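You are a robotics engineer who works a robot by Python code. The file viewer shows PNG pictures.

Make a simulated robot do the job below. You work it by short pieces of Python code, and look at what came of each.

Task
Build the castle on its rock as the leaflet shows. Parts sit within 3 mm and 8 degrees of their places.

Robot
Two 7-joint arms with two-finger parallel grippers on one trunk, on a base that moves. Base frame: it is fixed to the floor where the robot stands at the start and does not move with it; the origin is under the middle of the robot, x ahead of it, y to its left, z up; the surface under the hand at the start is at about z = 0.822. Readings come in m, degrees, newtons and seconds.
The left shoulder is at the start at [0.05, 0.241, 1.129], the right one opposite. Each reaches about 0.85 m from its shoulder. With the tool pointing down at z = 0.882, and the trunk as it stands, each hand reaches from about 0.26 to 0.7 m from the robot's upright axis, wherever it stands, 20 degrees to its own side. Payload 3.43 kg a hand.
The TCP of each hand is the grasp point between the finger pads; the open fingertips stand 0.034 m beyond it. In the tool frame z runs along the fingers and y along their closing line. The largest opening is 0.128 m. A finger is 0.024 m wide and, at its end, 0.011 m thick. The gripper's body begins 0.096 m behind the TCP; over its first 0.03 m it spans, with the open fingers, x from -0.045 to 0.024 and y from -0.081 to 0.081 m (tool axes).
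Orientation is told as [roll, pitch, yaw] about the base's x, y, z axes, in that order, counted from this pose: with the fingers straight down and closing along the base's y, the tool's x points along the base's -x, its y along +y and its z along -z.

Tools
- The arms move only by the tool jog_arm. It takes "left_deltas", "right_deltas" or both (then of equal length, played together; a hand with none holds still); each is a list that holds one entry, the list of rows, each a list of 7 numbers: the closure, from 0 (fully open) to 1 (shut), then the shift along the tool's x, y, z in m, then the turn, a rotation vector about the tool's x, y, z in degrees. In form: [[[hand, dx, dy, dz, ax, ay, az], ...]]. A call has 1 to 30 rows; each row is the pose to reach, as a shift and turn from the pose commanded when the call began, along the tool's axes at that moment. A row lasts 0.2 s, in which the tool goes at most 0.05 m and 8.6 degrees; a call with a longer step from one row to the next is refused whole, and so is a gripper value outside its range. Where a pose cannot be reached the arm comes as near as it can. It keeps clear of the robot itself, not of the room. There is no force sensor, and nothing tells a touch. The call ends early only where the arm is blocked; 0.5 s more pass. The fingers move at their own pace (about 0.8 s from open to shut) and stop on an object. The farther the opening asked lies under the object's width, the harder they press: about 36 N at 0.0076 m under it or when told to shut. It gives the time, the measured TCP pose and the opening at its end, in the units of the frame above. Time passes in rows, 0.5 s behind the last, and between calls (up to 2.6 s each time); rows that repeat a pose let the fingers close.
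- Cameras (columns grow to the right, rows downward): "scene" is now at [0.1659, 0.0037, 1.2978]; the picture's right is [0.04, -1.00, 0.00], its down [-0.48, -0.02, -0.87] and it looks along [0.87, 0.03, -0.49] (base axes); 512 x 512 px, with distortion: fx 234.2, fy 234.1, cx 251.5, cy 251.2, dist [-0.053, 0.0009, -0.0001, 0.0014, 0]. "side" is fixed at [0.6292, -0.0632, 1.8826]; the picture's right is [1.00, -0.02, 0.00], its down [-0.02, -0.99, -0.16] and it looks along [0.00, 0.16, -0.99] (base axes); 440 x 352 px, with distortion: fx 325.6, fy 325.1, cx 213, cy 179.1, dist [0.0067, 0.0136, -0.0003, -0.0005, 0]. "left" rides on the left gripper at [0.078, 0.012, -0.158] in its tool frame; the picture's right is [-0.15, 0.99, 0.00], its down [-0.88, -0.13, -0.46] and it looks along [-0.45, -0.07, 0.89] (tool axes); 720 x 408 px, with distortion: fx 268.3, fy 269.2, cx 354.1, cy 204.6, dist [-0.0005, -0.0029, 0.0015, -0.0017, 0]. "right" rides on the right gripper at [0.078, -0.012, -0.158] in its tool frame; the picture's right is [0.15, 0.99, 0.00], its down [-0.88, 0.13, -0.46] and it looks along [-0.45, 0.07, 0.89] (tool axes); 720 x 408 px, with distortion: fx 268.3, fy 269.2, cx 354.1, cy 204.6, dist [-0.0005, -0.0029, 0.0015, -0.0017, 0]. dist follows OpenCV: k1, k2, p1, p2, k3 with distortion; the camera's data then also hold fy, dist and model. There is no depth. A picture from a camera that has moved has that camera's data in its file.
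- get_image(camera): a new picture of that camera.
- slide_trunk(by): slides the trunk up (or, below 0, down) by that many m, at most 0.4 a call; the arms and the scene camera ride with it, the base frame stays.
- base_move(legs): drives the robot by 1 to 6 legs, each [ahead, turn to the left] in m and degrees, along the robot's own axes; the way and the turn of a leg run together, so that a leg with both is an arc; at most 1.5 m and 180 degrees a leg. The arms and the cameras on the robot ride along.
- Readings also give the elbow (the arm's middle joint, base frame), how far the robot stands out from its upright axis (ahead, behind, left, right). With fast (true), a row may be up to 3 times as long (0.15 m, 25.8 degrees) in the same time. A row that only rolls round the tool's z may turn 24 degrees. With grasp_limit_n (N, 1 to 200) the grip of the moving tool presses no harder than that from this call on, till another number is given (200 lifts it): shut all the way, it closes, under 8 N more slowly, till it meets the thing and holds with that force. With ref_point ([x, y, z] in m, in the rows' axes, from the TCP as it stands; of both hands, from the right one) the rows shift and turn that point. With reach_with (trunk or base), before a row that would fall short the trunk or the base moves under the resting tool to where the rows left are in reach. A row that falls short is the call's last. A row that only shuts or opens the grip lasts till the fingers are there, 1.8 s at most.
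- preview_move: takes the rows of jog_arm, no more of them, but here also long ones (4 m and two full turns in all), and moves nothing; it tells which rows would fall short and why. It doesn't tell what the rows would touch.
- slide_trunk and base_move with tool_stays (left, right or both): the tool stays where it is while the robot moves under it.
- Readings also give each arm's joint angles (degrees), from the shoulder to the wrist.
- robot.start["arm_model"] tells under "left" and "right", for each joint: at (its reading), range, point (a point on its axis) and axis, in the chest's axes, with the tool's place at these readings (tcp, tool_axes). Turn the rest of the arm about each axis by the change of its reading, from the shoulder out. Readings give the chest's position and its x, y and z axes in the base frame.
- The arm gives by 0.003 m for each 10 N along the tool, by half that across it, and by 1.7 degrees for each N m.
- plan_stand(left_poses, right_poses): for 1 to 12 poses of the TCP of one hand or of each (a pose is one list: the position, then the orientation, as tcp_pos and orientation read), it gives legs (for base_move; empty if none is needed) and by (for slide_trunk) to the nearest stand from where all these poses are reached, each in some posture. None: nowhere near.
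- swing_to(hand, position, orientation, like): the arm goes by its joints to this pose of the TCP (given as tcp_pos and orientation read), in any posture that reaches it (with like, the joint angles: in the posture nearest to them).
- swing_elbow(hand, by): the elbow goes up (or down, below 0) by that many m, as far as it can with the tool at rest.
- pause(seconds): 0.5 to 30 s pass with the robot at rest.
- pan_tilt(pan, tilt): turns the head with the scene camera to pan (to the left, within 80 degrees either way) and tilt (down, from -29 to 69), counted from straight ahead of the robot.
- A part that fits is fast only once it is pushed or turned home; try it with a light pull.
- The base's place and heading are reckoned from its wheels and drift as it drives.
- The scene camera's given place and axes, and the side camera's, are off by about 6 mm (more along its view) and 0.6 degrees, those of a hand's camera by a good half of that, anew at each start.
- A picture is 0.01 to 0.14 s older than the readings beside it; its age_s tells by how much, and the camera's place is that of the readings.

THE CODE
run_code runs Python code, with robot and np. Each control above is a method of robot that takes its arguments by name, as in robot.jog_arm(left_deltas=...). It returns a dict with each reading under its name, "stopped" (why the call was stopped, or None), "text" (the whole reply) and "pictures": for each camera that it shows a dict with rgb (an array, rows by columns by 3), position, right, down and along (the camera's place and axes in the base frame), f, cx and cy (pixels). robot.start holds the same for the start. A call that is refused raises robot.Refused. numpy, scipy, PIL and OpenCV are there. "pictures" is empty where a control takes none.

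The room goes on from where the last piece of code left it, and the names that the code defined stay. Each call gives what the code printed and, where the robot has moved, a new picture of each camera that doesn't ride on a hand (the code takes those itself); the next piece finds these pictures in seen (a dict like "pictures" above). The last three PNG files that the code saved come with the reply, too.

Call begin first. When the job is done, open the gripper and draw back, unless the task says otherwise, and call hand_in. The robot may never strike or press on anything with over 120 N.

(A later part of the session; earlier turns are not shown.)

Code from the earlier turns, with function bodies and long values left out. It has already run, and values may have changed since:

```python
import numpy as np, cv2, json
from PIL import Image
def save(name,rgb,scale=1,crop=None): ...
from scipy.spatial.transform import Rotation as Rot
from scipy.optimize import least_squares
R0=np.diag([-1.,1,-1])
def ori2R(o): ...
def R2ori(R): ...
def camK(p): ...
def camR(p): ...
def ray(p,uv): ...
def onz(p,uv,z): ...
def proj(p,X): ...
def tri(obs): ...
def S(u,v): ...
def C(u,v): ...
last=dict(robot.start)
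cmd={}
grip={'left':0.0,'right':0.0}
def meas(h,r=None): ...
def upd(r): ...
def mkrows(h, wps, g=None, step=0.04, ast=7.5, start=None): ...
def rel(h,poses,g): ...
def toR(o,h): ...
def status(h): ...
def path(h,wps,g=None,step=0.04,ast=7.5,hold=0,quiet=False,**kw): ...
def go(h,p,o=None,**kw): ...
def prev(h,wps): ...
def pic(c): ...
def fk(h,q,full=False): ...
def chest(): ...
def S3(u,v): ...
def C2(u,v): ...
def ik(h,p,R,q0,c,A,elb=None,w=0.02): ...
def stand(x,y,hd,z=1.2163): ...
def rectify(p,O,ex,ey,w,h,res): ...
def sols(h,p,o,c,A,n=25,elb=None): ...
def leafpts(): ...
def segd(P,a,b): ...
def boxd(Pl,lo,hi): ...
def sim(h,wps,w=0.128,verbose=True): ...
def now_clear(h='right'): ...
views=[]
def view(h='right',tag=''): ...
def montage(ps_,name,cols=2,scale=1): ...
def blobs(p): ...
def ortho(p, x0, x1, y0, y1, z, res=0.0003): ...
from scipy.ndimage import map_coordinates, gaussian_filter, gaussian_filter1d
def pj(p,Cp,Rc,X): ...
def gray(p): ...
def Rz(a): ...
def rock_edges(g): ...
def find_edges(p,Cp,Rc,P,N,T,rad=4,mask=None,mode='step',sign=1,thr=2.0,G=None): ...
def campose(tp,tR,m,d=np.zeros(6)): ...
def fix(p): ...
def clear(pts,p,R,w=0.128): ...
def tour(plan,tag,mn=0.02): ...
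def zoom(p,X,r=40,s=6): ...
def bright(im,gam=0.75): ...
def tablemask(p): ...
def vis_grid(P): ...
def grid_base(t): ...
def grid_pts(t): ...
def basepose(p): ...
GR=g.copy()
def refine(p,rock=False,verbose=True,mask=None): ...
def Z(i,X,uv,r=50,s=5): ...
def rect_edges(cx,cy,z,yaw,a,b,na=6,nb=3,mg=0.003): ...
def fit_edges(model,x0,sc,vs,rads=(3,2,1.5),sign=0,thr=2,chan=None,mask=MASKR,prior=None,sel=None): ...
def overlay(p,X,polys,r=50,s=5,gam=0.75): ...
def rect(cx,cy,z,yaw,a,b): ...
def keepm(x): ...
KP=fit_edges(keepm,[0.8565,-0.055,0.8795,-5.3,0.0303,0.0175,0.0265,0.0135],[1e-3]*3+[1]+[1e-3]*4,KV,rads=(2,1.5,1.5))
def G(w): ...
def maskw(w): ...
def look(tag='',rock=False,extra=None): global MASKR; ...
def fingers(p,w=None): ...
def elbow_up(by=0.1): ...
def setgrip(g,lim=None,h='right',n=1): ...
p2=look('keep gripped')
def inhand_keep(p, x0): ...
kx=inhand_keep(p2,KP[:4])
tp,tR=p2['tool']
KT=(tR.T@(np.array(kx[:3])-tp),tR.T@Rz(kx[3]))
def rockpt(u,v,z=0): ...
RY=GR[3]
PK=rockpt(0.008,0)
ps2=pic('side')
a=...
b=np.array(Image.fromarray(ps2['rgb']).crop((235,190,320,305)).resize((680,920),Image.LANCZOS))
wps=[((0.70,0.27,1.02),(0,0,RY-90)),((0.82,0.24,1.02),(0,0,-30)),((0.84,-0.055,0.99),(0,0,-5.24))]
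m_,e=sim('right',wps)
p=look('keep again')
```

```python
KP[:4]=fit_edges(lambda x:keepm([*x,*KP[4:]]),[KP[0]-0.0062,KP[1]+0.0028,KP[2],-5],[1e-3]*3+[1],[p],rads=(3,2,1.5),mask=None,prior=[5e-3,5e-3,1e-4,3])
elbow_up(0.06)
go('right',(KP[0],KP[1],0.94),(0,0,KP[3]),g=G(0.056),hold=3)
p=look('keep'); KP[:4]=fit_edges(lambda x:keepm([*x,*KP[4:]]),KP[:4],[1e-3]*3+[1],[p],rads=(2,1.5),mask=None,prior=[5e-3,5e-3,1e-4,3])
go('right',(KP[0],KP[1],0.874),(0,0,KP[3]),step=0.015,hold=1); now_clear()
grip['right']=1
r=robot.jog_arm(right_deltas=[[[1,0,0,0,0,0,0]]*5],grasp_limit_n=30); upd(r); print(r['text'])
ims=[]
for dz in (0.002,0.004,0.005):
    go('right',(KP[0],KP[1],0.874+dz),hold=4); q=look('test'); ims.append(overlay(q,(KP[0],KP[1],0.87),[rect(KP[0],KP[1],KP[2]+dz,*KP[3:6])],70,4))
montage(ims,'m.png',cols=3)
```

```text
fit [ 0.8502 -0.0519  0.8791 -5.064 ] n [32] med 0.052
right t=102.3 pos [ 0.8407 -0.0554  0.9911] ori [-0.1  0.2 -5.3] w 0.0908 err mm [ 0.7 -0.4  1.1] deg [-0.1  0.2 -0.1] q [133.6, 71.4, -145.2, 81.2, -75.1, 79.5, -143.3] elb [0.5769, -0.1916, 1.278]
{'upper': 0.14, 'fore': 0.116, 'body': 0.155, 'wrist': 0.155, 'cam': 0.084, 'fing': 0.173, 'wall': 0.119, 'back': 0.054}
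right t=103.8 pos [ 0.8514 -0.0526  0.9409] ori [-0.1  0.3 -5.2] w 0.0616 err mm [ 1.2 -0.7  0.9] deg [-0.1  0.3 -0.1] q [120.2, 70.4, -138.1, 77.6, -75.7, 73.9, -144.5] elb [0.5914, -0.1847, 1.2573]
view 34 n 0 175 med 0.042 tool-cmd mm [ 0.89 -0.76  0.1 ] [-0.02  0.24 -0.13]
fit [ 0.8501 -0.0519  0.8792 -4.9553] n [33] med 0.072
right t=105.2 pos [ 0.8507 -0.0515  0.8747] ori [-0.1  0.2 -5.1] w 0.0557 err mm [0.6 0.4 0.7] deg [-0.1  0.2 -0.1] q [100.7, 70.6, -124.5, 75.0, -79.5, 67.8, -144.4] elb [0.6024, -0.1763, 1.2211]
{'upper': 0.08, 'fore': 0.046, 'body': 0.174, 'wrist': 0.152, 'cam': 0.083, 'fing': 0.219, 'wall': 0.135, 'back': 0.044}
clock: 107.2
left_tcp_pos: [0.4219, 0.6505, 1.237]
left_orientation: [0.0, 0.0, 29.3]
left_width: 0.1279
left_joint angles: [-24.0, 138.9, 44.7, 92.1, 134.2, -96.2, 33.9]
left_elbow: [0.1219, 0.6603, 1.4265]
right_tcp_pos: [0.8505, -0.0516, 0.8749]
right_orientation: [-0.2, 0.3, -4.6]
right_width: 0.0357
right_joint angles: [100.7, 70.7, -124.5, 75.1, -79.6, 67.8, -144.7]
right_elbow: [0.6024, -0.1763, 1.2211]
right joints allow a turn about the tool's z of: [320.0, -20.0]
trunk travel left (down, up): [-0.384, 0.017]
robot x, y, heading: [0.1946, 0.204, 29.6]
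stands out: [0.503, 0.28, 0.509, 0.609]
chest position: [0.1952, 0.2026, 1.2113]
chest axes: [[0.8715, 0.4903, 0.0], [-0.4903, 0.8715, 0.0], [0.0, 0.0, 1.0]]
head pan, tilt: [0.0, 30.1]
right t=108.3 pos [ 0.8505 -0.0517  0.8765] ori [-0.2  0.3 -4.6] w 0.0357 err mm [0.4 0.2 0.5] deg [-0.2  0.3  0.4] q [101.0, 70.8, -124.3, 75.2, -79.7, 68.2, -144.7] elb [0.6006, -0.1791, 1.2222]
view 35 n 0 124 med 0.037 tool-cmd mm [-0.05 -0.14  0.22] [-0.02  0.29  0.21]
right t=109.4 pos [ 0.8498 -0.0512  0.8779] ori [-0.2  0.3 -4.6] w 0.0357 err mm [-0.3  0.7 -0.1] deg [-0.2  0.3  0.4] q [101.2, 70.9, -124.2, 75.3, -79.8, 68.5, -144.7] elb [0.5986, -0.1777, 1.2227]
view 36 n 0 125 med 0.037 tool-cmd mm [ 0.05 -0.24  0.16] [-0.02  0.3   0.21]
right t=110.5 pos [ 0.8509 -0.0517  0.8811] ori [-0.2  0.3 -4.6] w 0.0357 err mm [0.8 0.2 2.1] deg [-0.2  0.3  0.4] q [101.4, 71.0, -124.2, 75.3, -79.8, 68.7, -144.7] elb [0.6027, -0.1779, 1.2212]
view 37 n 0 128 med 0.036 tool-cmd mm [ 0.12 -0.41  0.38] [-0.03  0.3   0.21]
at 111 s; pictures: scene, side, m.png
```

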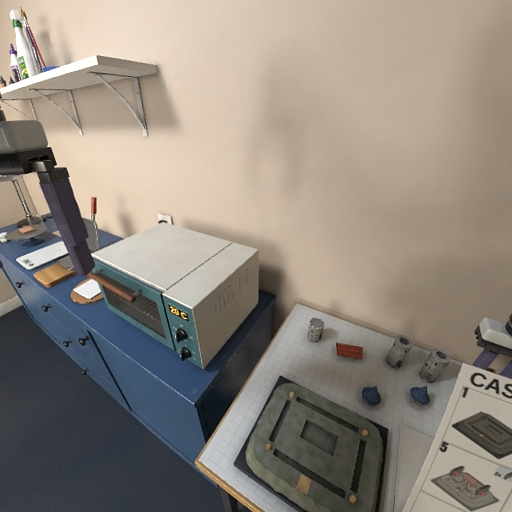

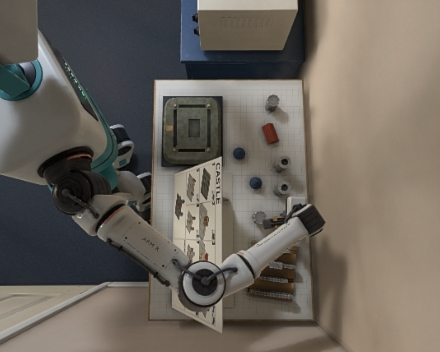

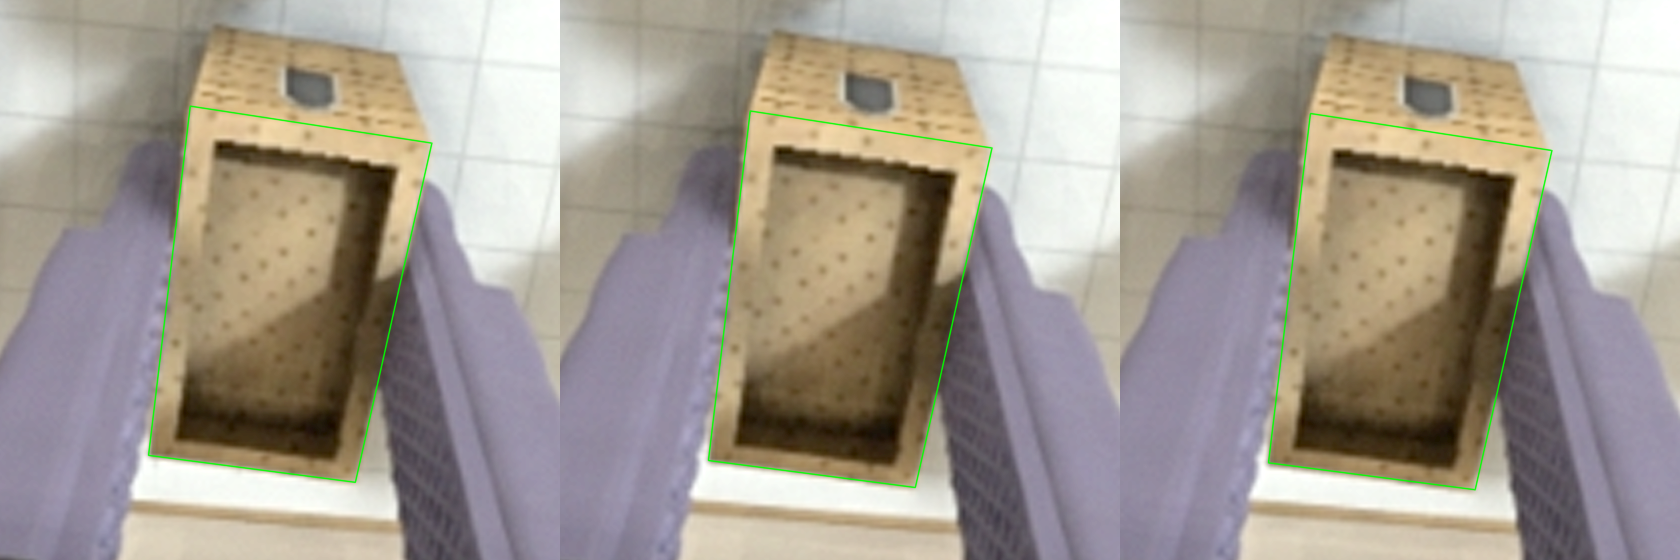

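```python
def keep_in_tool(p,x0=None):
    tp,tR=p['tool']
    def mod(x):
        E=keepm([0,0,0,0,*KP[4:]]); R=tR@R0@Rot.from_rotvec(x[3:6],degrees=True).as_matrix()
        return E[0]@R.T+tp+tR@x[:3],E[1]@R.T,E[2]@R.T
    return fit_edges(mod,x0 if x0 is not None else [0,0,-0.005,0,0,0],[1e-3]*3+[1]*3,[p],rads=(3,2,1.5),mask=None,prior=[5e-3]*3+[.3,3,1])
for q in views[35:38]: keep_in_tool(q)
r=robot.pause(seconds=3); upd(r); q=look('t'); keep_in_tool(q); print(last['right_width'])
go('right',(KP[0],KP[1],0.889),step=0.01,hold=2); q=look('t'); keep_in_tool(q)
r=robot.pause(seconds=3); upd(r); q=look('t'); keep_in_tool(q); print(last['right_width'])
save('r.png',zoom(q,(KP[0],KP[1],0.88),100,5))
```

```text
fit [-0.0001  0.0001 -0.0052 -0.0088 -0.419  -0.2322] n [32] med 0.087
fit [-0.0001  0.0001 -0.0052 -0.0109 -0.4397 -0.2424] n [32] med 0.083
fit [-0.0001  0.0001 -0.0052 -0.0097 -0.4175 -0.2243] n [32] med 0.087
view 38 n 0 125 med 0.039 tool-cmd mm [ 0.12 -0.37  0.41] [-0.03  0.28  0.21]
fit [-0.0001  0.0001 -0.0052 -0.0055 -0.4257 -0.1919] n [33] med 0.083
0.0357
right t=114.2 pos [ 0.8516 -0.0516  0.8894] ori [-0.2  0.3 -4.6] w 0.0357 err mm [1.5 0.3 0.4] deg [-0.2  0.3  0.4] q [102.6, 71.6, -123.7, 75.9, -80.3, 70.4, -144.5] elb [0.5984, -0.1785, 1.2231]
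view 39 n 0 130 med 0.049 tool-cmd mm [ 0.12 -0.82  0.52] [-0.02  0.26  0.18]
fit [-0.0001  0.0001 -0.0053 -0.0249 -0.1935 -0.2563] n [35] med 0.104
view 40 n 0 129 med 0.039 tool-cmd mm [ 0.12 -0.64  0.22] [-0.02  0.3   0.2 ]
fit [-0.0001  0.0001 -0.0052 -0.0331 -0.305  -0.2405] n [35] med 0.114
0.0357
at 117 s; pictures: scene, side, r.png
```

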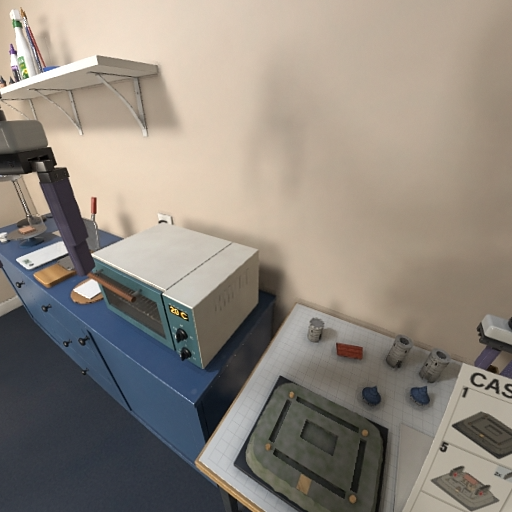

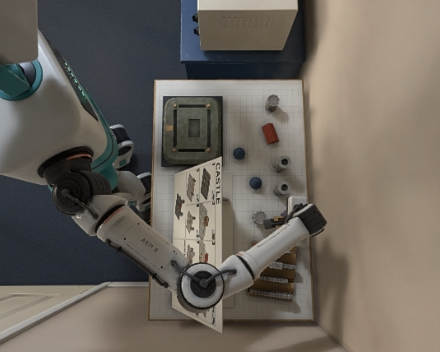

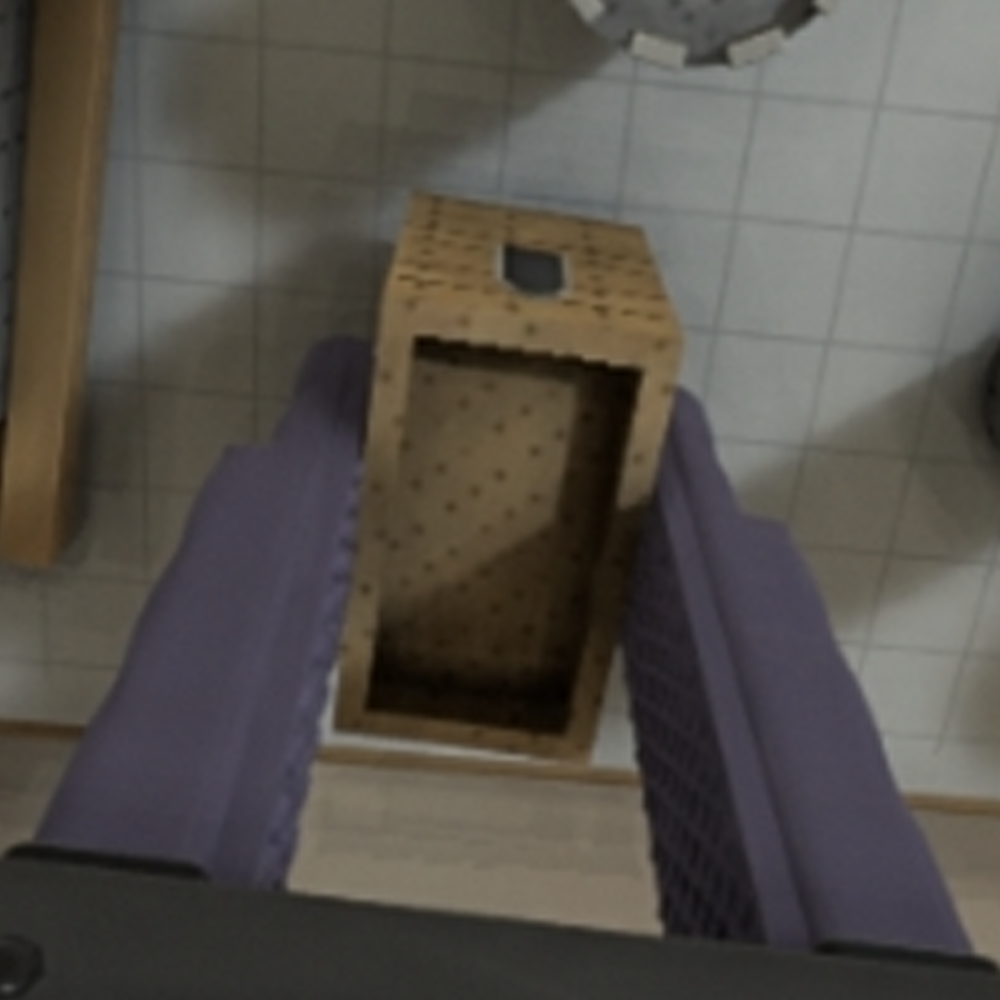

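```python
def carry(wps,w0,step=0.02,ast=6,seg=8,hold=2):
    poses=mkrows('right',[(np.array(p,float),toR(o,'right')) for p,o in wps],step=step,ast=ast)
    for i in range(0,len(poses),seg):
        ch=poses[i:i+seg]; lastseg=i+seg>=len(poses)
        ok=path('right',ch,step=0.05,ast=8.5,hold=hold if lastseg else 0,quiet=not lastseg)
        if not ok or abs(last['right_width']-w0)>0.0015:
            print('PROBLEM: width',last['right_width'],'at',cmd['right'][0]); return False
    return True
for z in (0.92,0.96,1.02):
    ok=carry([((KP[0],KP[1],z),None)],0.0357,step=0.012); q=look('t'); keep_in_tool(q)
    if not ok: break
```

```text
right t=118.5 pos [ 0.851  -0.0528  0.9216] ori [-0.2  0.3 -4.6] w 0.0357 err mm [ 0.9 -0.9  1.6] deg [-0.2  0.3  0.4] q [106.2, 72.9, -121.9, 77.3, -81.5, 75.5, -143.9] elb [0.5924, -0.1849, 1.2312]
view 41 n 0 160 med 0.047 tool-cmd mm [ 0.25 -0.07  0.56] [-0.03  0.27  0.21]
fit [-0.0001  0.0001 -0.0053  0.0161 -0.3563 -0.2617] n [35] med 0.09
right t=119.8 pos [ 0.8507 -0.0532  0.9611] ori [-0.2  0.3 -4.6] w 0.0357 err mm [ 0.6 -1.3  1.1] deg [-0.2  0.3  0.4] q [110.4, 74.0, -119.3, 78.2, -82.5, 82.0, -143.7] elb [0.5889, -0.1882, 1.2367]
view 42 n 0 210 med 0.055 tool-cmd mm [ 0.28 -0.76  0.37] [0.   0.26 0.2 ]
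fit [-0.0002  0.0001 -0.005   0.0186 -0.5166 -0.2982] n [35] med 0.096
right t=121.6 pos [ 0.8501 -0.0522  1.0212] ori [-0.2  0.3 -4.6] w 0.0357 err mm [-0.  -0.3  1.2] deg [-0.2  0.3  0.4] q [114.7, 74.1, -114.1, 77.6, -83.4, 91.5, -143.7] elb [0.585, -0.1912, 1.2491]
view 43 n 0 265 med 0.072 tool-cmd mm [ 0.34 -0.46  0.56] [0.03 0.26 0.19]
fit [-0.0001  0.0001 -0.0053  0.0144 -0.2988 -0.3461] n [35] med 0.105
at 122 s; pictures: scene, side
```

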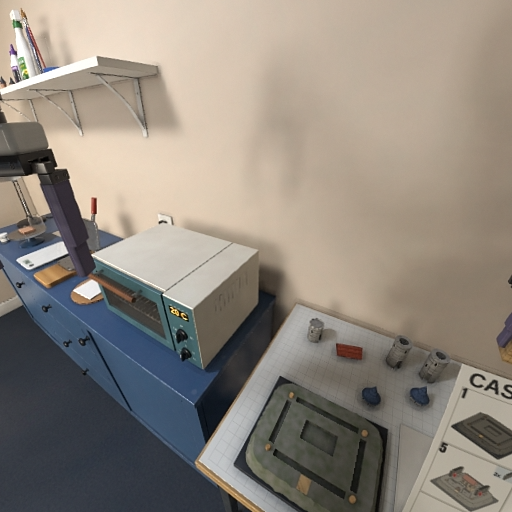

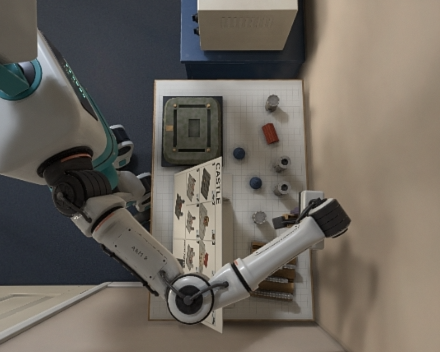

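```python
wps=[((0.80,0.0,1.01),(0,0,-20)),((0.79,0.22,1.0),(0,0,-45)),((0.70,0.265,0.99),(0,0,RY-90)),((PK[0],PK[1],0.96),(0,0,RY-90))]
m_,e=sim('right',wps,w=0.036)
if m_>0.025 and e<1e-3:
    ok=carry(wps,0.0357); now_clear()
    if ok: carry([((PK[0],PK[1],0.922),None)],0.0357,step=0.012)
    p=look('keep over pocket'); kx=keep_in_tool(p)
    save('r.png',overlay(p,(PK[0],PK[1],0.88),[rect(PK[0],PK[1],GR[2],RY,0.0184,0.0315)],120,4))
```

```text
sim q [ 110.   36. -116.  123.  -83.   70.   22.] err 0.0 elb [ 0.6566 -0.0084  1.2959] {'upper': 0.109, 'fore': 0.099, 'body': 0.062, 'wrist': 0.106, 'cam': 0.06, 'fing': 0.105, 'wall': 0.108, 'back': 0.061}
right t=129.6 pos [0.5732 0.264  0.9605] ori [ -0.1  -0.4 -91.5] w 0.0357 err mm [-1.5  0.9  0.5] deg [-0.4  0.1  0.1] q [113.4, 34.5, -119.0, 122.2, -80.8, 67.6, 21.9] elb [0.6508, -0.0055, 1.3074]
{'upper': 0.148, 'fore': 0.11, 'body': 0.101, 'wrist': 0.116, 'cam': 0.184, 'fing': 0.135, 'wall': 0.307, 'back': 0.298}
right t=130.9 pos [0.5737 0.2626 0.9214] ori [ -0.1  -0.4 -91.5] w 0.0357 err mm [-1.  -0.5 -0.6] deg [-0.4  0.1  0.1] q [108.7, 33.1, -121.8, 121.3, -86.8, 64.2, 24.0] elb [0.6591, 0.007, 1.2865]
view 44 n 0 193 med 0.048 tool-cmd mm [-0.76 -0.11 -0.83] [-0.26  0.15  0.03]
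fit [-0.0002  0.0001 -0.0052  0.0078 -0.452  -0.2095] n [34] med 0.087
at 131 s; pictures: scene, side, r.png
```

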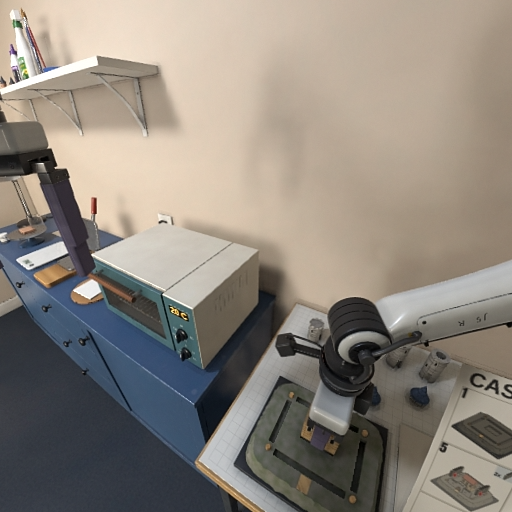

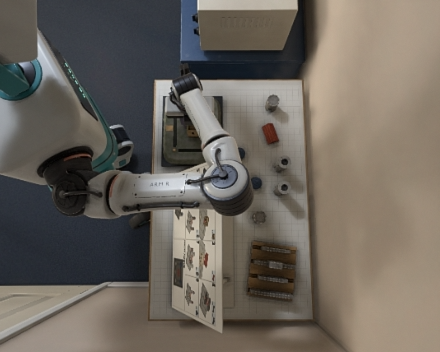

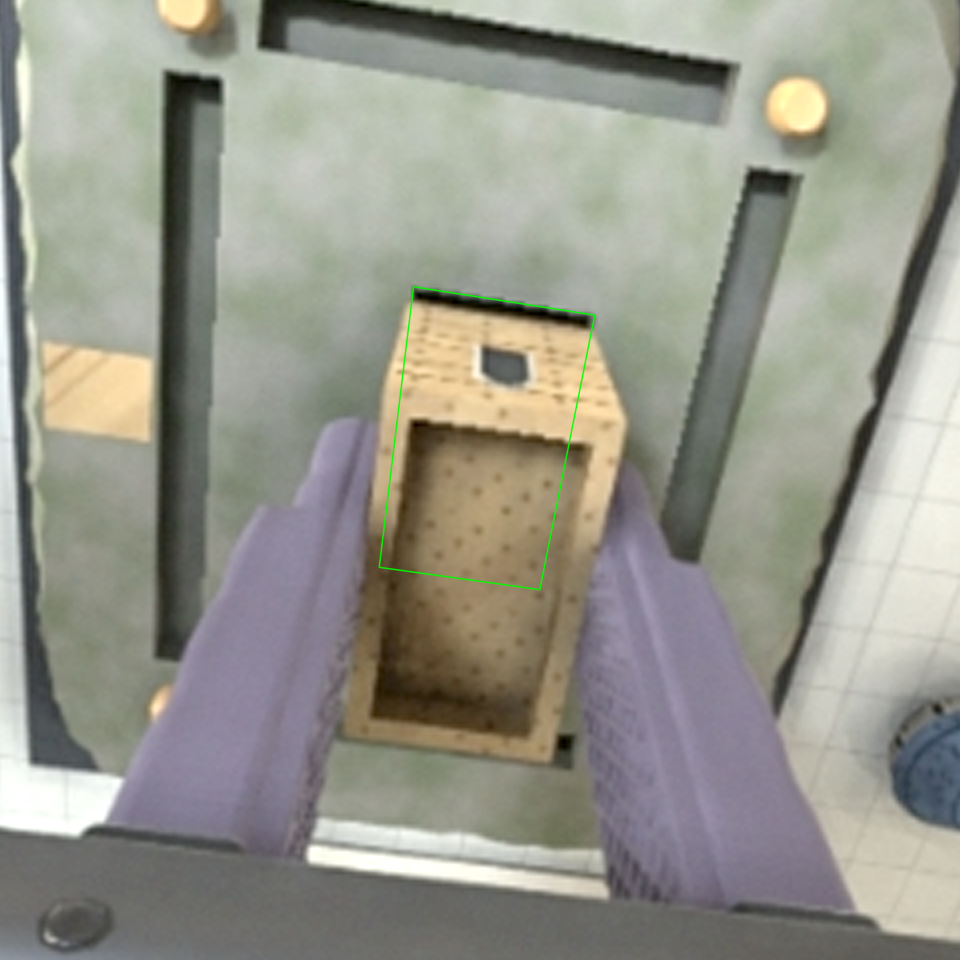

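```python
def part_world(p,PT): tp,tR=p['tool']; return tp+tR@PT[0],tR@PT[1]
def report(p,PT,tgt):
    X,R=part_world(p,PT); print('   part-target mm',np.round((X-tgt[0])*1e3,2),'deg',np.round(Rot.from_matrix(R@tgt[1].T).as_rotvec(degrees=True),2))
def corrected(p,PT,tgt):
    # command that brings the part's reference to tgt, given tool error seen in p
    tR=tgt[1]@PT[1].T; tp=tgt[0]-tR@PT[0]
    dR=p['cmd'][1]@p['tool'][1].T
    return tp+(p['cmd'][0]-p['tool'][0]),dR@tR
def up(t,dz): return (t[0]+np.array([0,0,dz]),t[1])
Rk=R0@Rot.from_rotvec([0,-0.35,-0.23],degrees=True).as_matrix()
KT=(np.array([-0.00013,0.0001,-0.0052])+Rk@np.array([0,0,-0.0578]),Rk)
tk=(PK.copy(),Rz(RY-90))
report(p,KT,tk)
for dz in (0.004,0.002):
    c_=corrected(p,KT,up(tk,dz)); go('right',*c_,hold=2,quiet=True); p=look('keep',extra=None); report(p,KT,tk)
save('r.png',overlay(p,(PK[0],PK[1],0.87),[rect(PK[0],PK[1],GR[2],RY,0.0184,0.0315)],70,7))
```

```text
part-target mm [-0.81 -0.84  6.94] deg [-0.61  0.16 -0.2 ]
view 45 n 0 192 med 0.048 tool-cmd mm [-0.06  0.04 -0.43] [-0.19  0.16 -0.17]
   part-target mm [0.69 0.22 4.4 ] deg [ 0.07  0.01 -0.2 ]
view 46 n 0 189 med 0.039 tool-cmd mm [-0.21 -0.39 -0.47] [-0.12  0.13  0.14]
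   part-target mm [-0.12 -0.36  1.96] deg [ 0.08 -0.03  0.32]
at 132 s; pictures: scene, side, r.png
```

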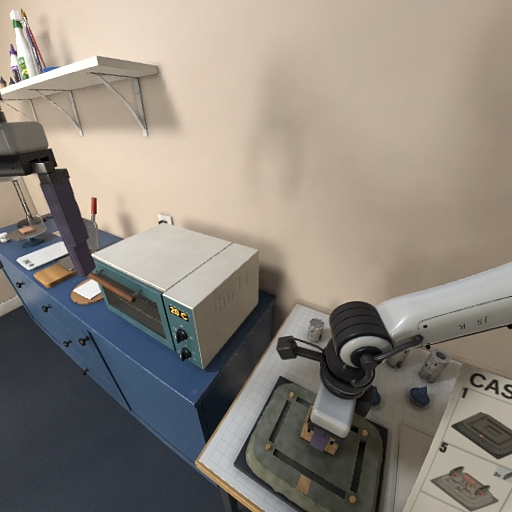

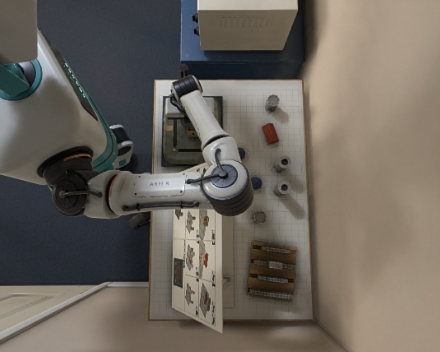

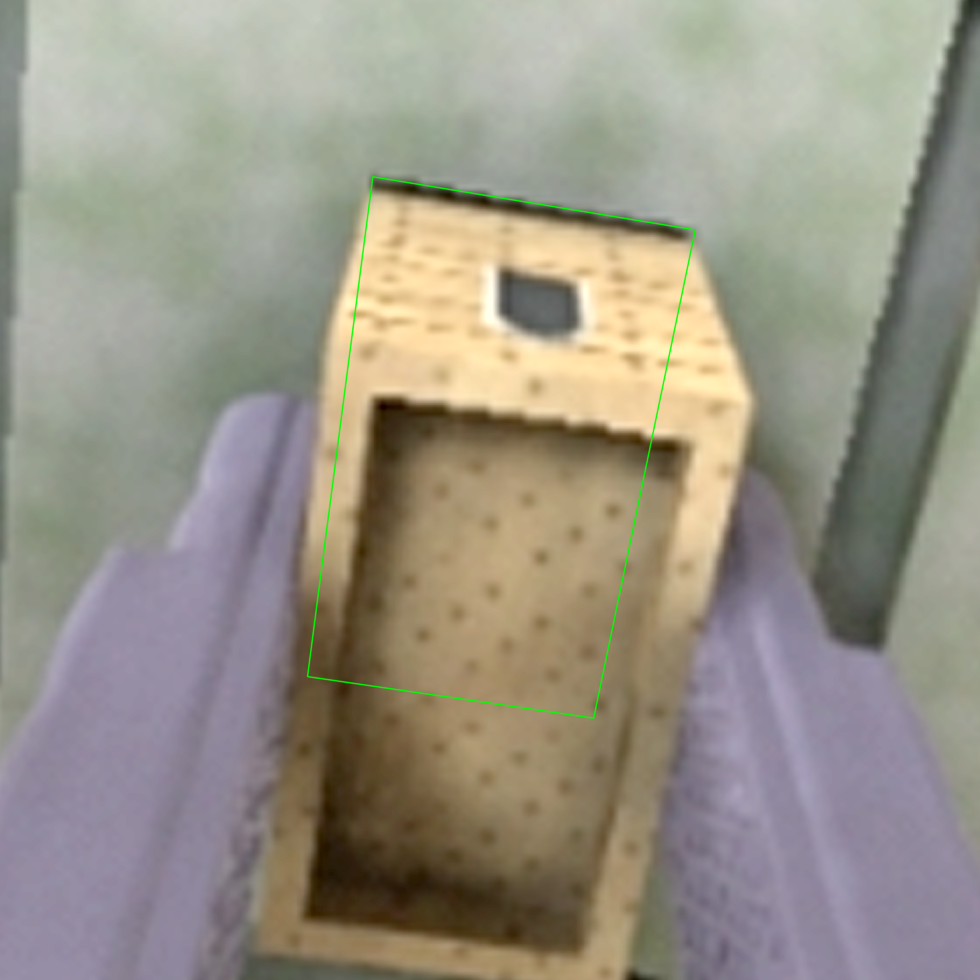

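```python
c0=(cmd['right'][0]+np.array([0.0001,0.0003,-0.002]),Rz(-0.15)@cmd['right'][1])
for dz in (-0.002,-0.004,-0.006,-0.008,-0.010):
    go('right',c0[0]+[0,0,dz],c0[1],hold=1,quiet=True); p=look('keep'); report(p,KT,tk)
    if p['tool'][0][2]-p['cmd'][0][2]>0.001: break
keep_in_tool(p)
save('r.png',overlay(p,(PK[0],PK[1],0.87),[rect(PK[0],PK[1],GR[2],RY,0.0184,0.0315)],70,7))
```

```text
view 47 n 0 188 med 0.039 tool-cmd mm [-0.18 -0.75 -0.03] [-0.18  0.16  0.28]
   part-target mm [-0.01 -0.48 -1.6 ] deg [ 0.02 -0.    0.3 ]
view 48 n 0 190 med 0.045 tool-cmd mm [-0.09 -0.7  -0.29] [-0.15  0.16  0.26]
   part-target mm [ 0.08 -0.41 -3.86] deg [0.05 0.   0.28]
view 49 n 0 184 med 0.042 tool-cmd mm [-0.03 -0.84 -0.06] [-0.14  0.17  0.27]
   part-target mm [ 0.13 -0.53 -5.63] deg [0.05 0.01 0.29]
view 50 n 0 187 med 0.037 tool-cmd mm [-0.04 -0.8  -0.54] [-0.14  0.19  0.28]
   part-target mm [ 0.1  -0.5  -8.11] deg [0.05 0.03 0.3 ]
view 51 n 0 187 med 0.04 tool-cmd mm [-0.   -0.73  1.3 ] [-0.23  0.17  0.27]
   part-target mm [ 0.15 -0.51 -8.28] deg [-0.04  0.01  0.29]
fit [-0.0002  0.0001 -0.0052  0.0335 -0.5872 -0.2274] n [32] med 0.073
at 135 s; pictures: scene, side, r.png
```

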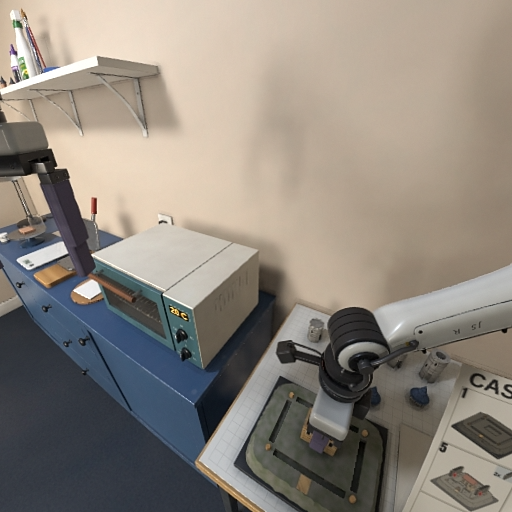

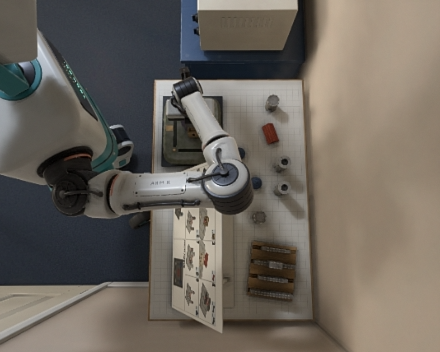

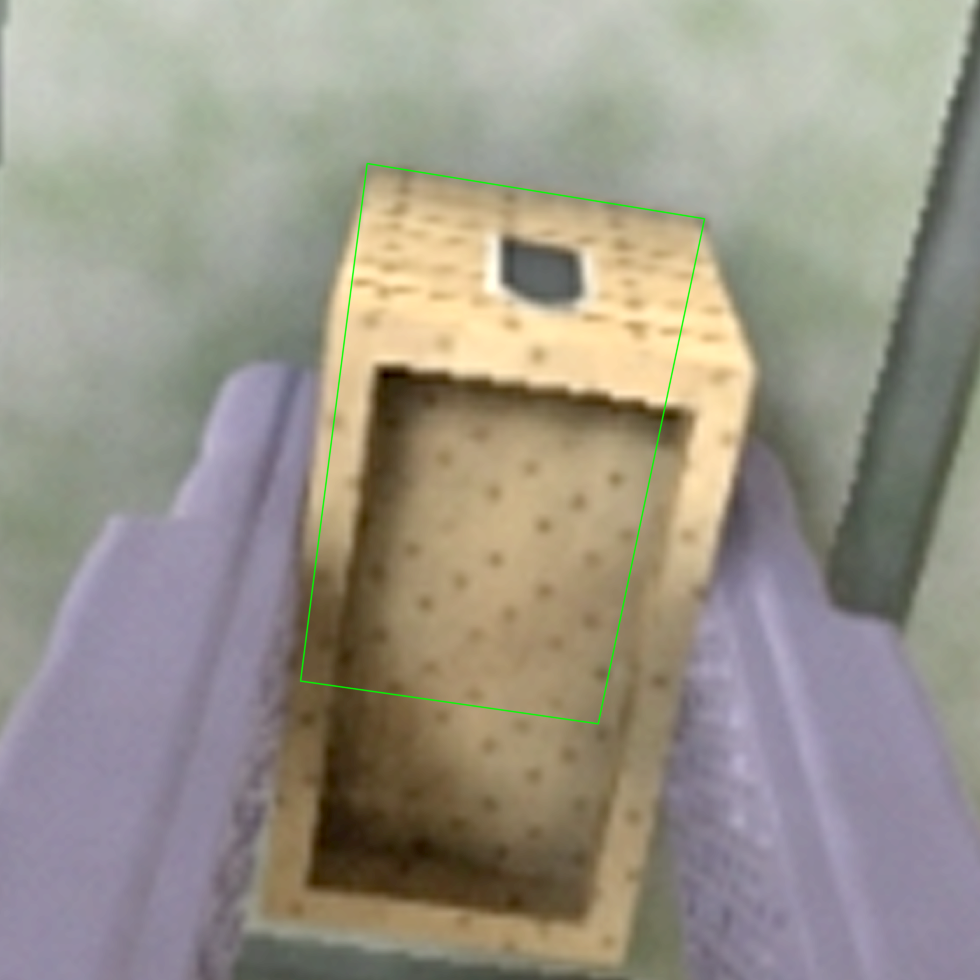

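```python
go('right',c0[0]+[0,0,-0.012],c0[1],hold=1,quiet=True); p=look('keep'); report(p,KT,tk); keep_in_tool(p)
go('right',c0[0]+[0,0,-0.0085],c0[1],hold=1,quiet=True)
setgrip(G(0.056),n=2)
go('right',cmd['right'][0]+[0,0,0.07],step=0.02,hold=2)
p=look('keep placed',rock=False)
go('right',(0.62,0.27,0.99),(0,0,-30),hold=2,g=G(0.1)); p2=look('keep placed')
KW=fit_edges(lambda x:keepm([*x,*KP[4:]]),[PK[0],PK[1],0.9113,RY-90],[1e-3]*3+[1],[p,p2],rads=(2,1.5),mask=None); print(KW[:2]-PK[:2])
montage([overlay(q,(PK[0],PK[1],0.89),[rect(*KW,*KP[4:6])],80,4) for q in (p,p2)],'m.png')
```

```text
view 52 n 0 189 med 0.043 tool-cmd mm [-0.   -0.72  3.32] [-0.23  0.17  0.27]
   part-target mm [ 0.15 -0.5  -8.25] deg [-0.03  0.01  0.29]
fit [-0.0001  0.0001 -0.0053  0.0333 -0.539  -0.2352] n [31] med 0.071
right t=136.9 pos [0.5734 0.263  0.9058] ori [ -0.1   0.3 -91.1] w 0.0555 err mm [-1.4 -0.5 -0.4] deg [-0.2  0.3  0.3] q [107.5, 32.7, -123.8, 121.1, -89.3, 61.7, 24.4] elb [0.6602, 0.0104, 1.2823]
right t=138.2 pos [0.5747 0.2632 0.9761] ori [ -0.1   0.3 -91.1] w 0.0555 err mm [-0.1 -0.3 -0.1] deg [-0.2  0.3  0.3] q [114.9, 35.7, -117.3, 122.8, -79.1, 69.1, 20.7] elb [0.6515, -0.0103, 1.3183]
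view 53 n 0 221 med 0.051 tool-cmd mm [-0.21 -0.3   0.09] [-0.15  0.12  0.3 ]
right t=140.5 pos [0.6193 0.271  0.9894] ori [ -0.4   0.  -29.8] w 0.1003 err mm [-0.7  1.  -0.6] deg [-0.3  0.2  0.2] q [111.4, 37.7, -113.1, 113.8, -77.7, 74.9, -49.8] elb [0.6548, -0.0142, 1.3018]
view 54 n 0 126 med 0.071 tool-cmd mm [ 0.1   0.59 -0.27] [-0.14  0.22  0.14]
fit [  0.5747   0.263    0.9119 -91.3546] n [32, 32] med 0.111
[ 0.     -0.0001]
at 141 s; pictures: scene, side, m.png
```

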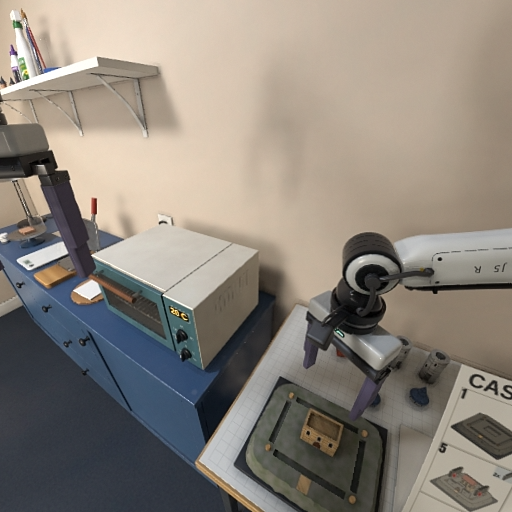

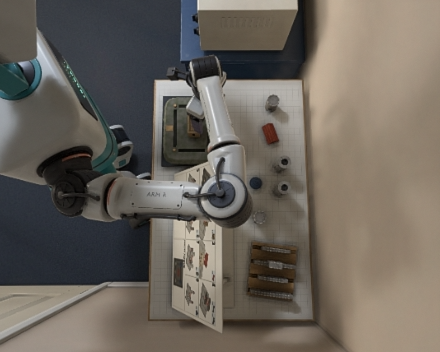

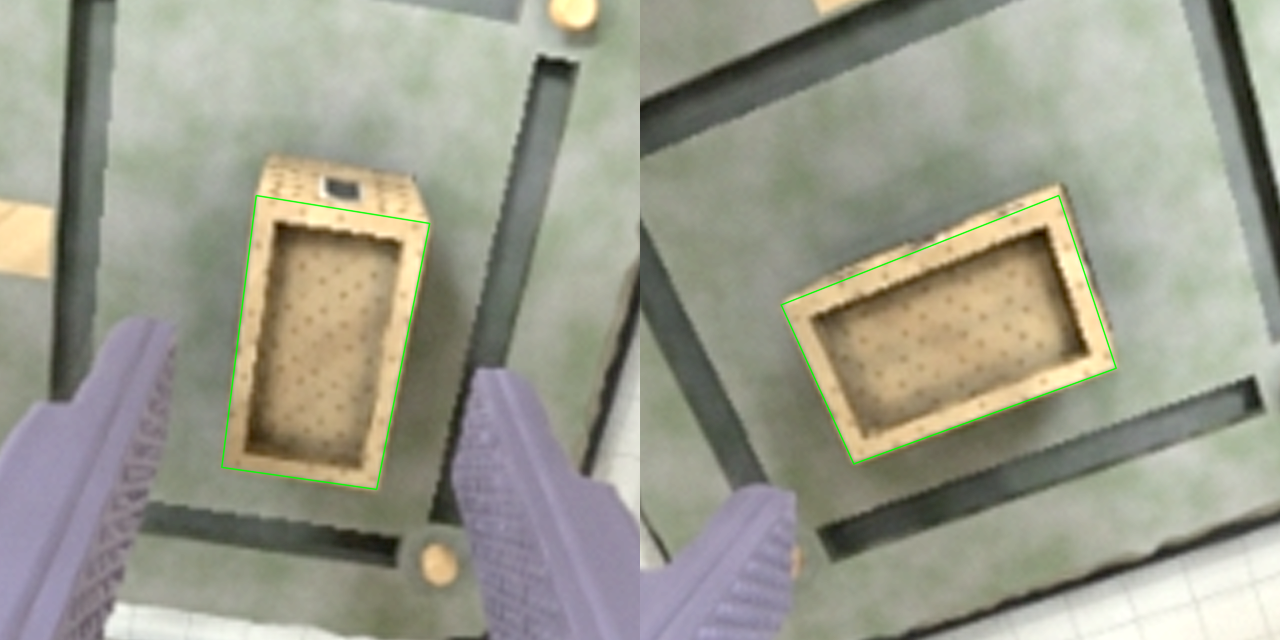

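```python
n0=len(views)
for p_,o in [((0.74,0.28,0.97),(0,0,-30)),((0.80,0.28,0.93),(0,0,-75)),((0.80,0.29,0.95),(0,0,10))]:
    m_,e=sim('right',[(p_,o)],w=0.1)
    if m_<0.02 or e>0.001: print('skip'); continue
    go('right',p_,o,hold=2); look('roof')
X=(0.826,0.245,0.835)
RV=[views[i] for i in (5,9,15,19,20,n0,n0+1,n0+2)]
montage([bright(zoom(q,X,45,4)) for q in RV],'m.png',cols=4)
```

```text
sim q [ 105.   35. -114.   88.  -77.   76.  -72.] err 0.0 elb [ 0.661  -0.0017  1.2758] {'upper': 0.121, 'fore': 0.104, 'body': 0.063, 'wrist': 0.112, 'cam': 0.145, 'fing': 0.09, 'wall': 0.291, 'back': 0.133}
right t=141.9 pos [0.7406 0.2801 0.9703] ori [ -0.3   0.2 -29.8] w 0.1003 err mm [0.6 0.1 0.3] deg [-0.2  0.3  0.2] q [105.6, 35.2, -114.1, 88.0, -76.1, 76.2, -72.3] elb [0.6606, -0.0025, 1.2761]
view 55 n 0 203 med 0.052 tool-cmd mm [ 0.55 -0.63 -0.07] [-0.17  0.32  0.12]
sim q [ 101.   31. -117.   73.  -74.   72.  -39.] err 0.0 elb [0.6674 0.0242 1.2523] {'upper': 0.099, 'fore': 0.089, 'body': 0.107, 'wrist': 0.148, 'cam': 0.164, 'fing': 0.127, 'wall': 0.313, 'back': 0.063}
right t=143.6 pos [0.8005 0.2794 0.9301] ori [ -0.1   0.1 -74.9] w 0.1003 err mm [ 0.5 -0.6  0.1] deg [0.1 0.1 0.1] q [100.3, 30.7, -117.4, 71.9, -73.9, 72.2, -39.2] elb [0.6663, 0.0228, 1.2531]
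view 56 n 0 183 med 0.032 tool-cmd mm [ 0.09 -0.33  0.02] [0.03 0.11 0.07]
sim q [  99.   30. -111.   70.  -77.   77. -123.] err 0.0 elb [0.6653 0.0286 1.2489] {'upper': 0.097, 'fore': 0.089, 'body': 0.126, 'wrist': 0.163, 'cam': 0.123, 'fing': 0.162, 'wall': 0.336, 'back': 0.06}
right t=146.4 pos [0.799  0.2906 0.9497] ori [-0.3  0.3 10.2] w 0.1003 err mm [-1.   0.6 -0.3] deg [-0.3  0.2  0.2] q [98.8, 30.0, -110.8, 70.1, -76.9, 77.8, -123.5] elb [0.6679, 0.0291, 1.2484]
view 57 n 0 236 med 0.044 tool-cmd mm [-0.16  0.36 -0.66] [-0.32  0.23  0.13]
at 146 s; pictures: scene, side, m.png
```

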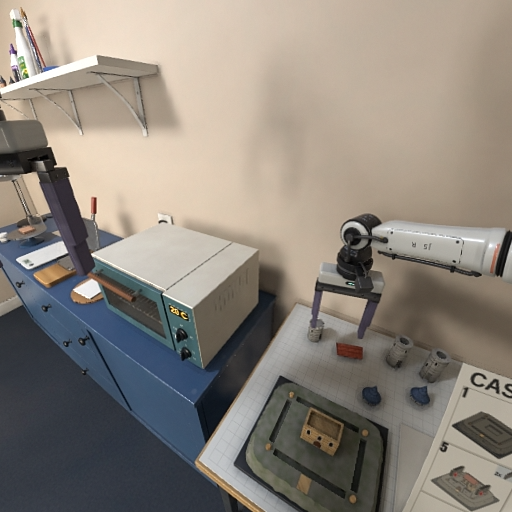

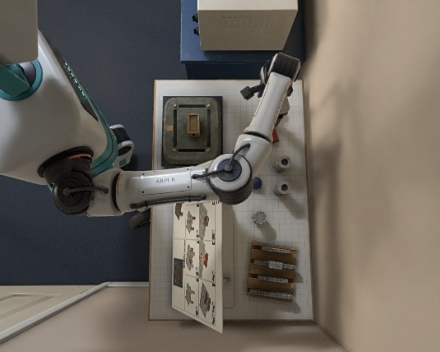

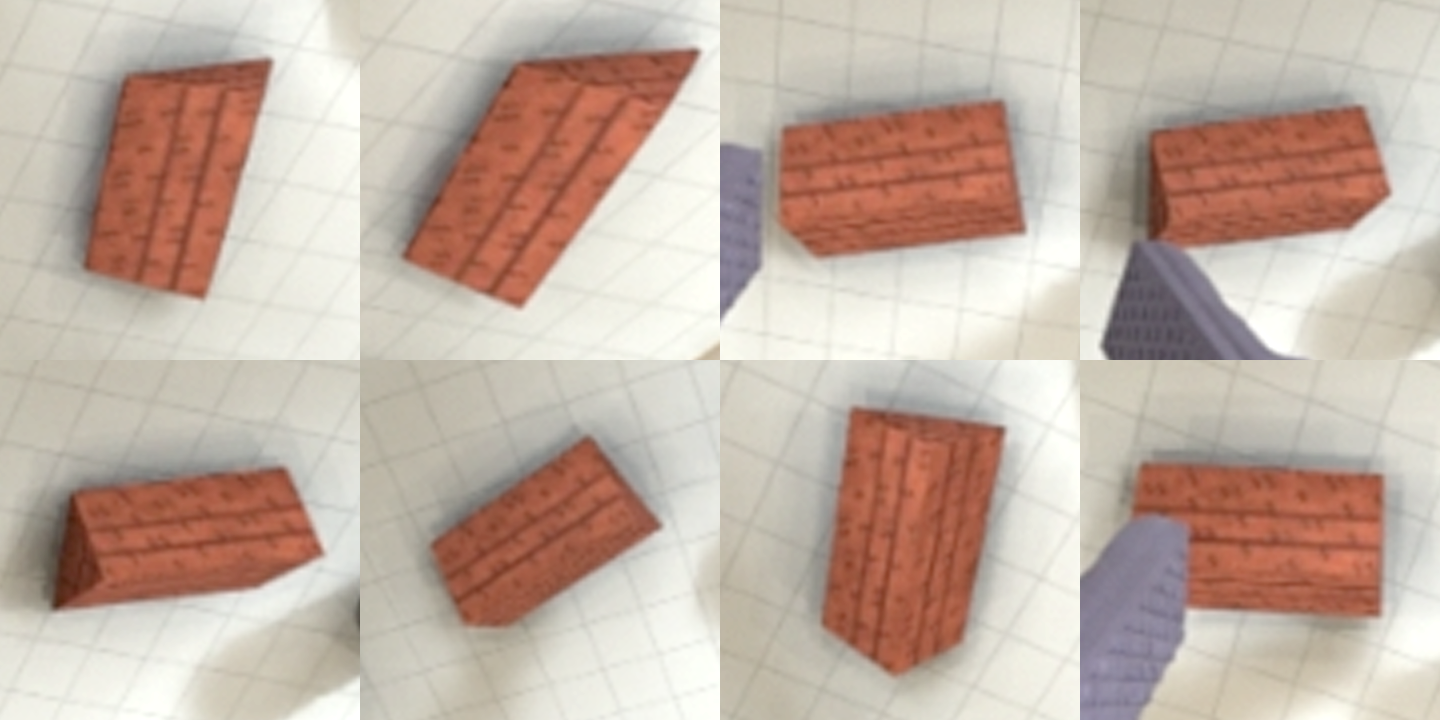

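```python
from scipy.spatial import ConvexHull
def redch(p):
    im=p['rgb'].astype(float); return gaussian_filter(100*(im[...,0]-0.5*(im[...,1]+im[...,2]))/(im.mean(2)+20),0.5)
def sil_fit(verts,x0,sc,vs,chan,sign=-1,rads=(4,2,1.5),prior=None,thr=2,masks=None,step=4):
    x=np.array(x0,float); sc=np.array(sc,float); x00=x.copy()
    for p in vs: fix(p)
    Gs=[chan(p) for p in vs]
    for rad in rads:
        obs=[]
        for k,(p,G_) in enumerate(zip(vs,Gs)):
            uv=pj(p,p['C'],p['R'],verts(x)); hv=ConvexHull(uv).vertices; cen=uv.mean(0); L=[]
            mk=(p.get('mask',maskw(p['w'])) if masks is None else masks[k])
            for a,b in zip(hv,np.roll(hv,-1)):
                d=uv[b]-uv[a]; ln=np.linalg.norm(d); t_=d/ln; n=np.array([t_[1],-t_[0]]); n*=np.sign(n@(uv[a]-cen))
                ss=np.arange(3,ln-2.9,step) if ln>8 else [ln/2]
                for s_ in ss:
                    c_=uv[a]+t_*s_
                    if not(6<c_[0]<713 and 6<c_[1]<401) or (mk is not None and mk[int(c_[1]),int(c_[0])]): continue
                    ds=np.arange(-rad-1,rad+1.01,0.25); pts=c_+ds[:,None,None]*n+np.arange(-2,2.1,1)[None,:,None]*t_
                    pf=map_coordinates(G_,[pts[...,1],pts[...,0]],order=1).mean(1); gr=gaussian_filter1d(pf,1.5,order=1)*4
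                    gr=np.abs(gr) if not sign else gr*sign; j=gr[4:-4].argmax()+4
                    if j in(4,len(ds)-5) or gr[j]<thr: continue
                    dd=ds[j]+0.125*(gr[j-1]-gr[j+1])/(gr[j-1]-2*gr[j]+gr[j+1]-1e-9)
                    L.append((a,b,s_/ln,*(c_+dd*n),*n))
            obs.append(np.array(L).reshape(-1,7))
        def f(y):
            Vx=verts(y*sc); e=[]
            for p,o in zip(vs,obs):
                uv=pj(p,p['C'],p['R'],Vx); q=uv[o[:,0].astype(int)]*(1-o[:,2:3])+uv[o[:,1].astype(int)]*o[:,2:3]
                e.append(((q-o[:,3:5])*o[:,5:7]).sum(1)/0.3)
            return np.concatenate(e+[(y*sc-x00)/(np.array(prior) if prior is not None else sc*10)])
        s=least_squares(f,x/sc,loss='cauchy'); x=s.x*sc
    print('sil',x,'n',[len(o) for o in obs],'med',round(float(np.median(np.abs(s.fun)))*.3,3)); return x
def roofv(x):
    cx,cy,yaw,L,W,ze,zr=x
    return np.array([(-W,-L,ze),(W,-L,ze),(0,-L,zr),(-W,L,ze),(W,L,ze),(0,L,zr)])@Rz(yaw).T+np.array([cx,cy,0])
def roofp(Vx): return [Vx[[0,1,2,0,3,4,5,3]],Vx[[1,4]],Vx[[2,5]]]
RF=sil_fit(roofv,[0.827,0.245,14,0.031,0.019,0.828,0.853],[1e-3,1e-3,1]+[1e-3]*4,RV,redch,rads=(7,4,2,1.5))
montage([overlay(q,X,roofp(roofv(RF)),45,4) for q in RV],'m.png',cols=4)
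```

```text
sil [ 0.8286  0.2457 16.0811  0.0315  0.0198  0.8277  0.8508] n [39, 47, 34, 30, 39, 34, 44, 33] med 0.127
at 146 s; pictures: m.png
```

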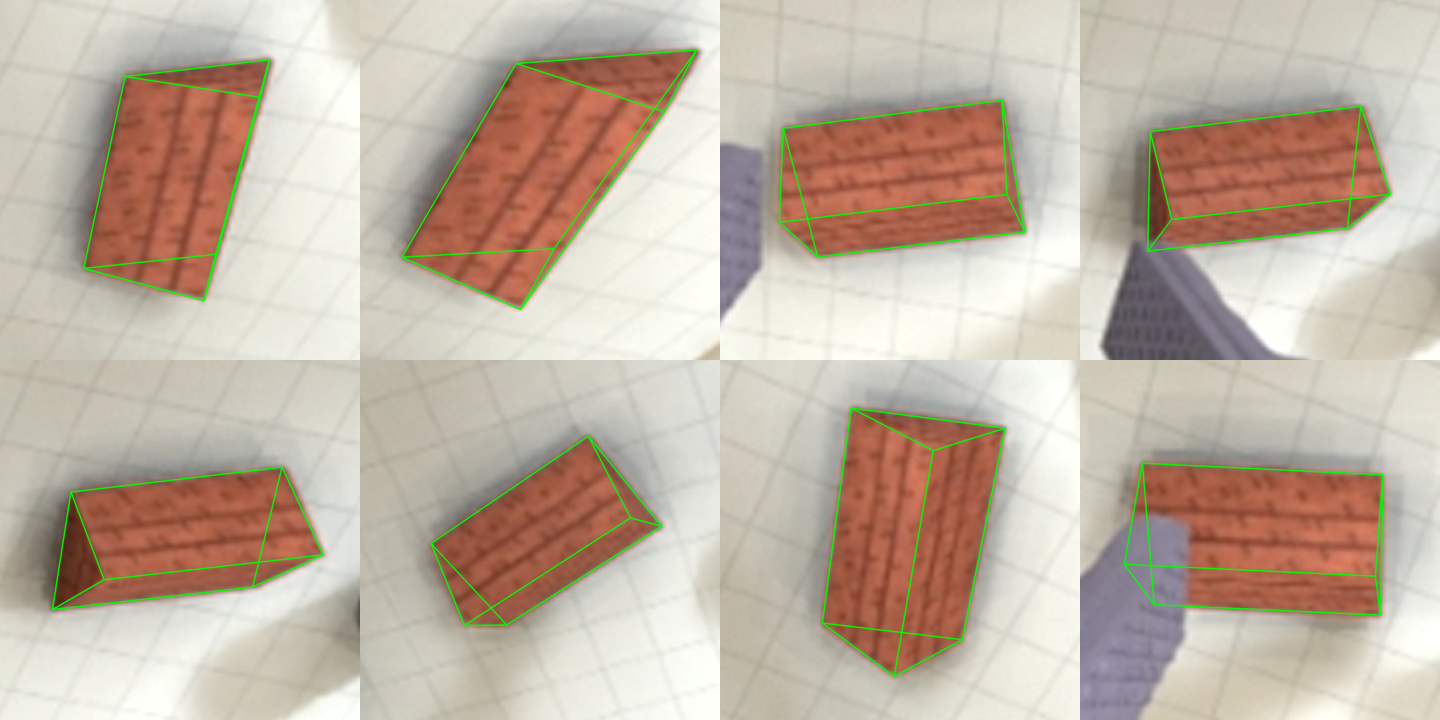

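```python
o=(0,0,RF[2]); 
sim('right',[((RF[0],RF[1],0.91),o),((RF[0],RF[1],0.863),o)],w=0.085)
go('right',(RF[0],RF[1],0.90),o,g=G(0.082),hold=3); now_clear()
p=look('roof above'); 
go('right',np.array([RF[0],RF[1],0.8630]),o,step=0.012,hold=2); p1=look('roof pre')
def grab(lim=30):
    grip['right']=1
    r=robot.jog_arm(right_deltas=[[[1,0,0,0,0,0,0]]*6],grasp_limit_n=lim); upd(r); status('right'); return last['right_width']
w0=grab(30); p2=look('roof gripped')
RF2=sil_fit(lambda x:roofv([*x,*RF[3:]]),RF[:3],[1e-3,1e-3,1],[p2],redch,rads=(2,1.5),masks=[None])
go('right',cmd['right'][0]+[0,0,0.01],step=0.005,hold=3); p3=look('roof lifted')
X=(RF[0],RF[1],0.84)
montage([overlay(q,X,roofp(roofv(RF))+fingers(q),70,4) for q in (p1,p2,p3)],'m.png',cols=3)
```

```text
sim q [  90.   33. -113.   65.  -80.   69. -137.] err 0.0 elb [0.6685 0.0133 1.2028] {'upper': 0.053, 'fore': 0.047, 'body': 0.16, 'wrist': 0.159, 'cam': 0.096, 'fing': 0.191, 'wall': 0.314, 'back': 0.058}
right t=148.1 pos [0.8287 0.2451 0.8997] ori [-0.1  0.  16.2] w 0.0871 err mm [ 0.1 -0.6 -0.3] deg [-0.1 -0.   0.1] q [93.6, 34.6, -111.6, 67.7, -79.6, 73.1, -135.9] elb [0.6675, 0.0047, 1.2227]
{'upper': 0.07, 'fore': 0.067, 'body': 0.175, 'wrist': 0.161, 'cam': 0.095, 'fing': 0.212, 'wall': 0.316, 'back': 0.058}
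view 58 n 0 221 med 0.037 tool-cmd mm [0.12 0.16 0.07] [-0.03 -0.11  0.13]
right t=149.4 pos [0.8279 0.2457 0.8628] ori [-0.1  0.  16.3] w 0.082 err mm [-0.7 -0.  -0.2] deg [-0.1 -0.   0.2] q [90.6, 32.9, -114.9, 65.4, -78.9, 68.0, -136.7] elb [0.6669, 0.0173, 1.2077]
view 59 n 0 201 med 0.032 tool-cmd mm [-0.72 -0.49 -0.77] [-0.03 -0.13  0.14]
right t=151.6 pos [0.8281 0.2457 0.8629] ori [-0.1  0.  16.3] w 0.0628 err mm [-0.5 -0.  -0.1] deg [-0.1 -0.   0.2] q [90.6, 33.0, -114.9, 65.4, -78.9, 68.0, -136.7] elb [0.6669, 0.0173, 1.2077]
view 60 n 0 205 med 0.038 tool-cmd mm [-0.53 -0.49 -0.63] [-0.01 -0.12  0.15]
sil [ 0.8287  0.2457 16.085 ] n [59] med 0.276
right t=152.7 pos [0.8277 0.2466 0.8733] ori [-0.1  0.  16.3] w 0.0628 err mm [-0.9  0.9  0.3] deg [-0.1 -0.   0.2] q [91.7, 33.4, -114.6, 66.2, -78.8, 69.0, -136.4] elb [0.667, 0.0129, 1.2142]
view 61 n 0 206 med 0.032 tool-cmd mm [-0.47 -0.45 -0.55] [-0.03 -0.13  0.14]
at 153 s; pictures: scene, side, m.png
```

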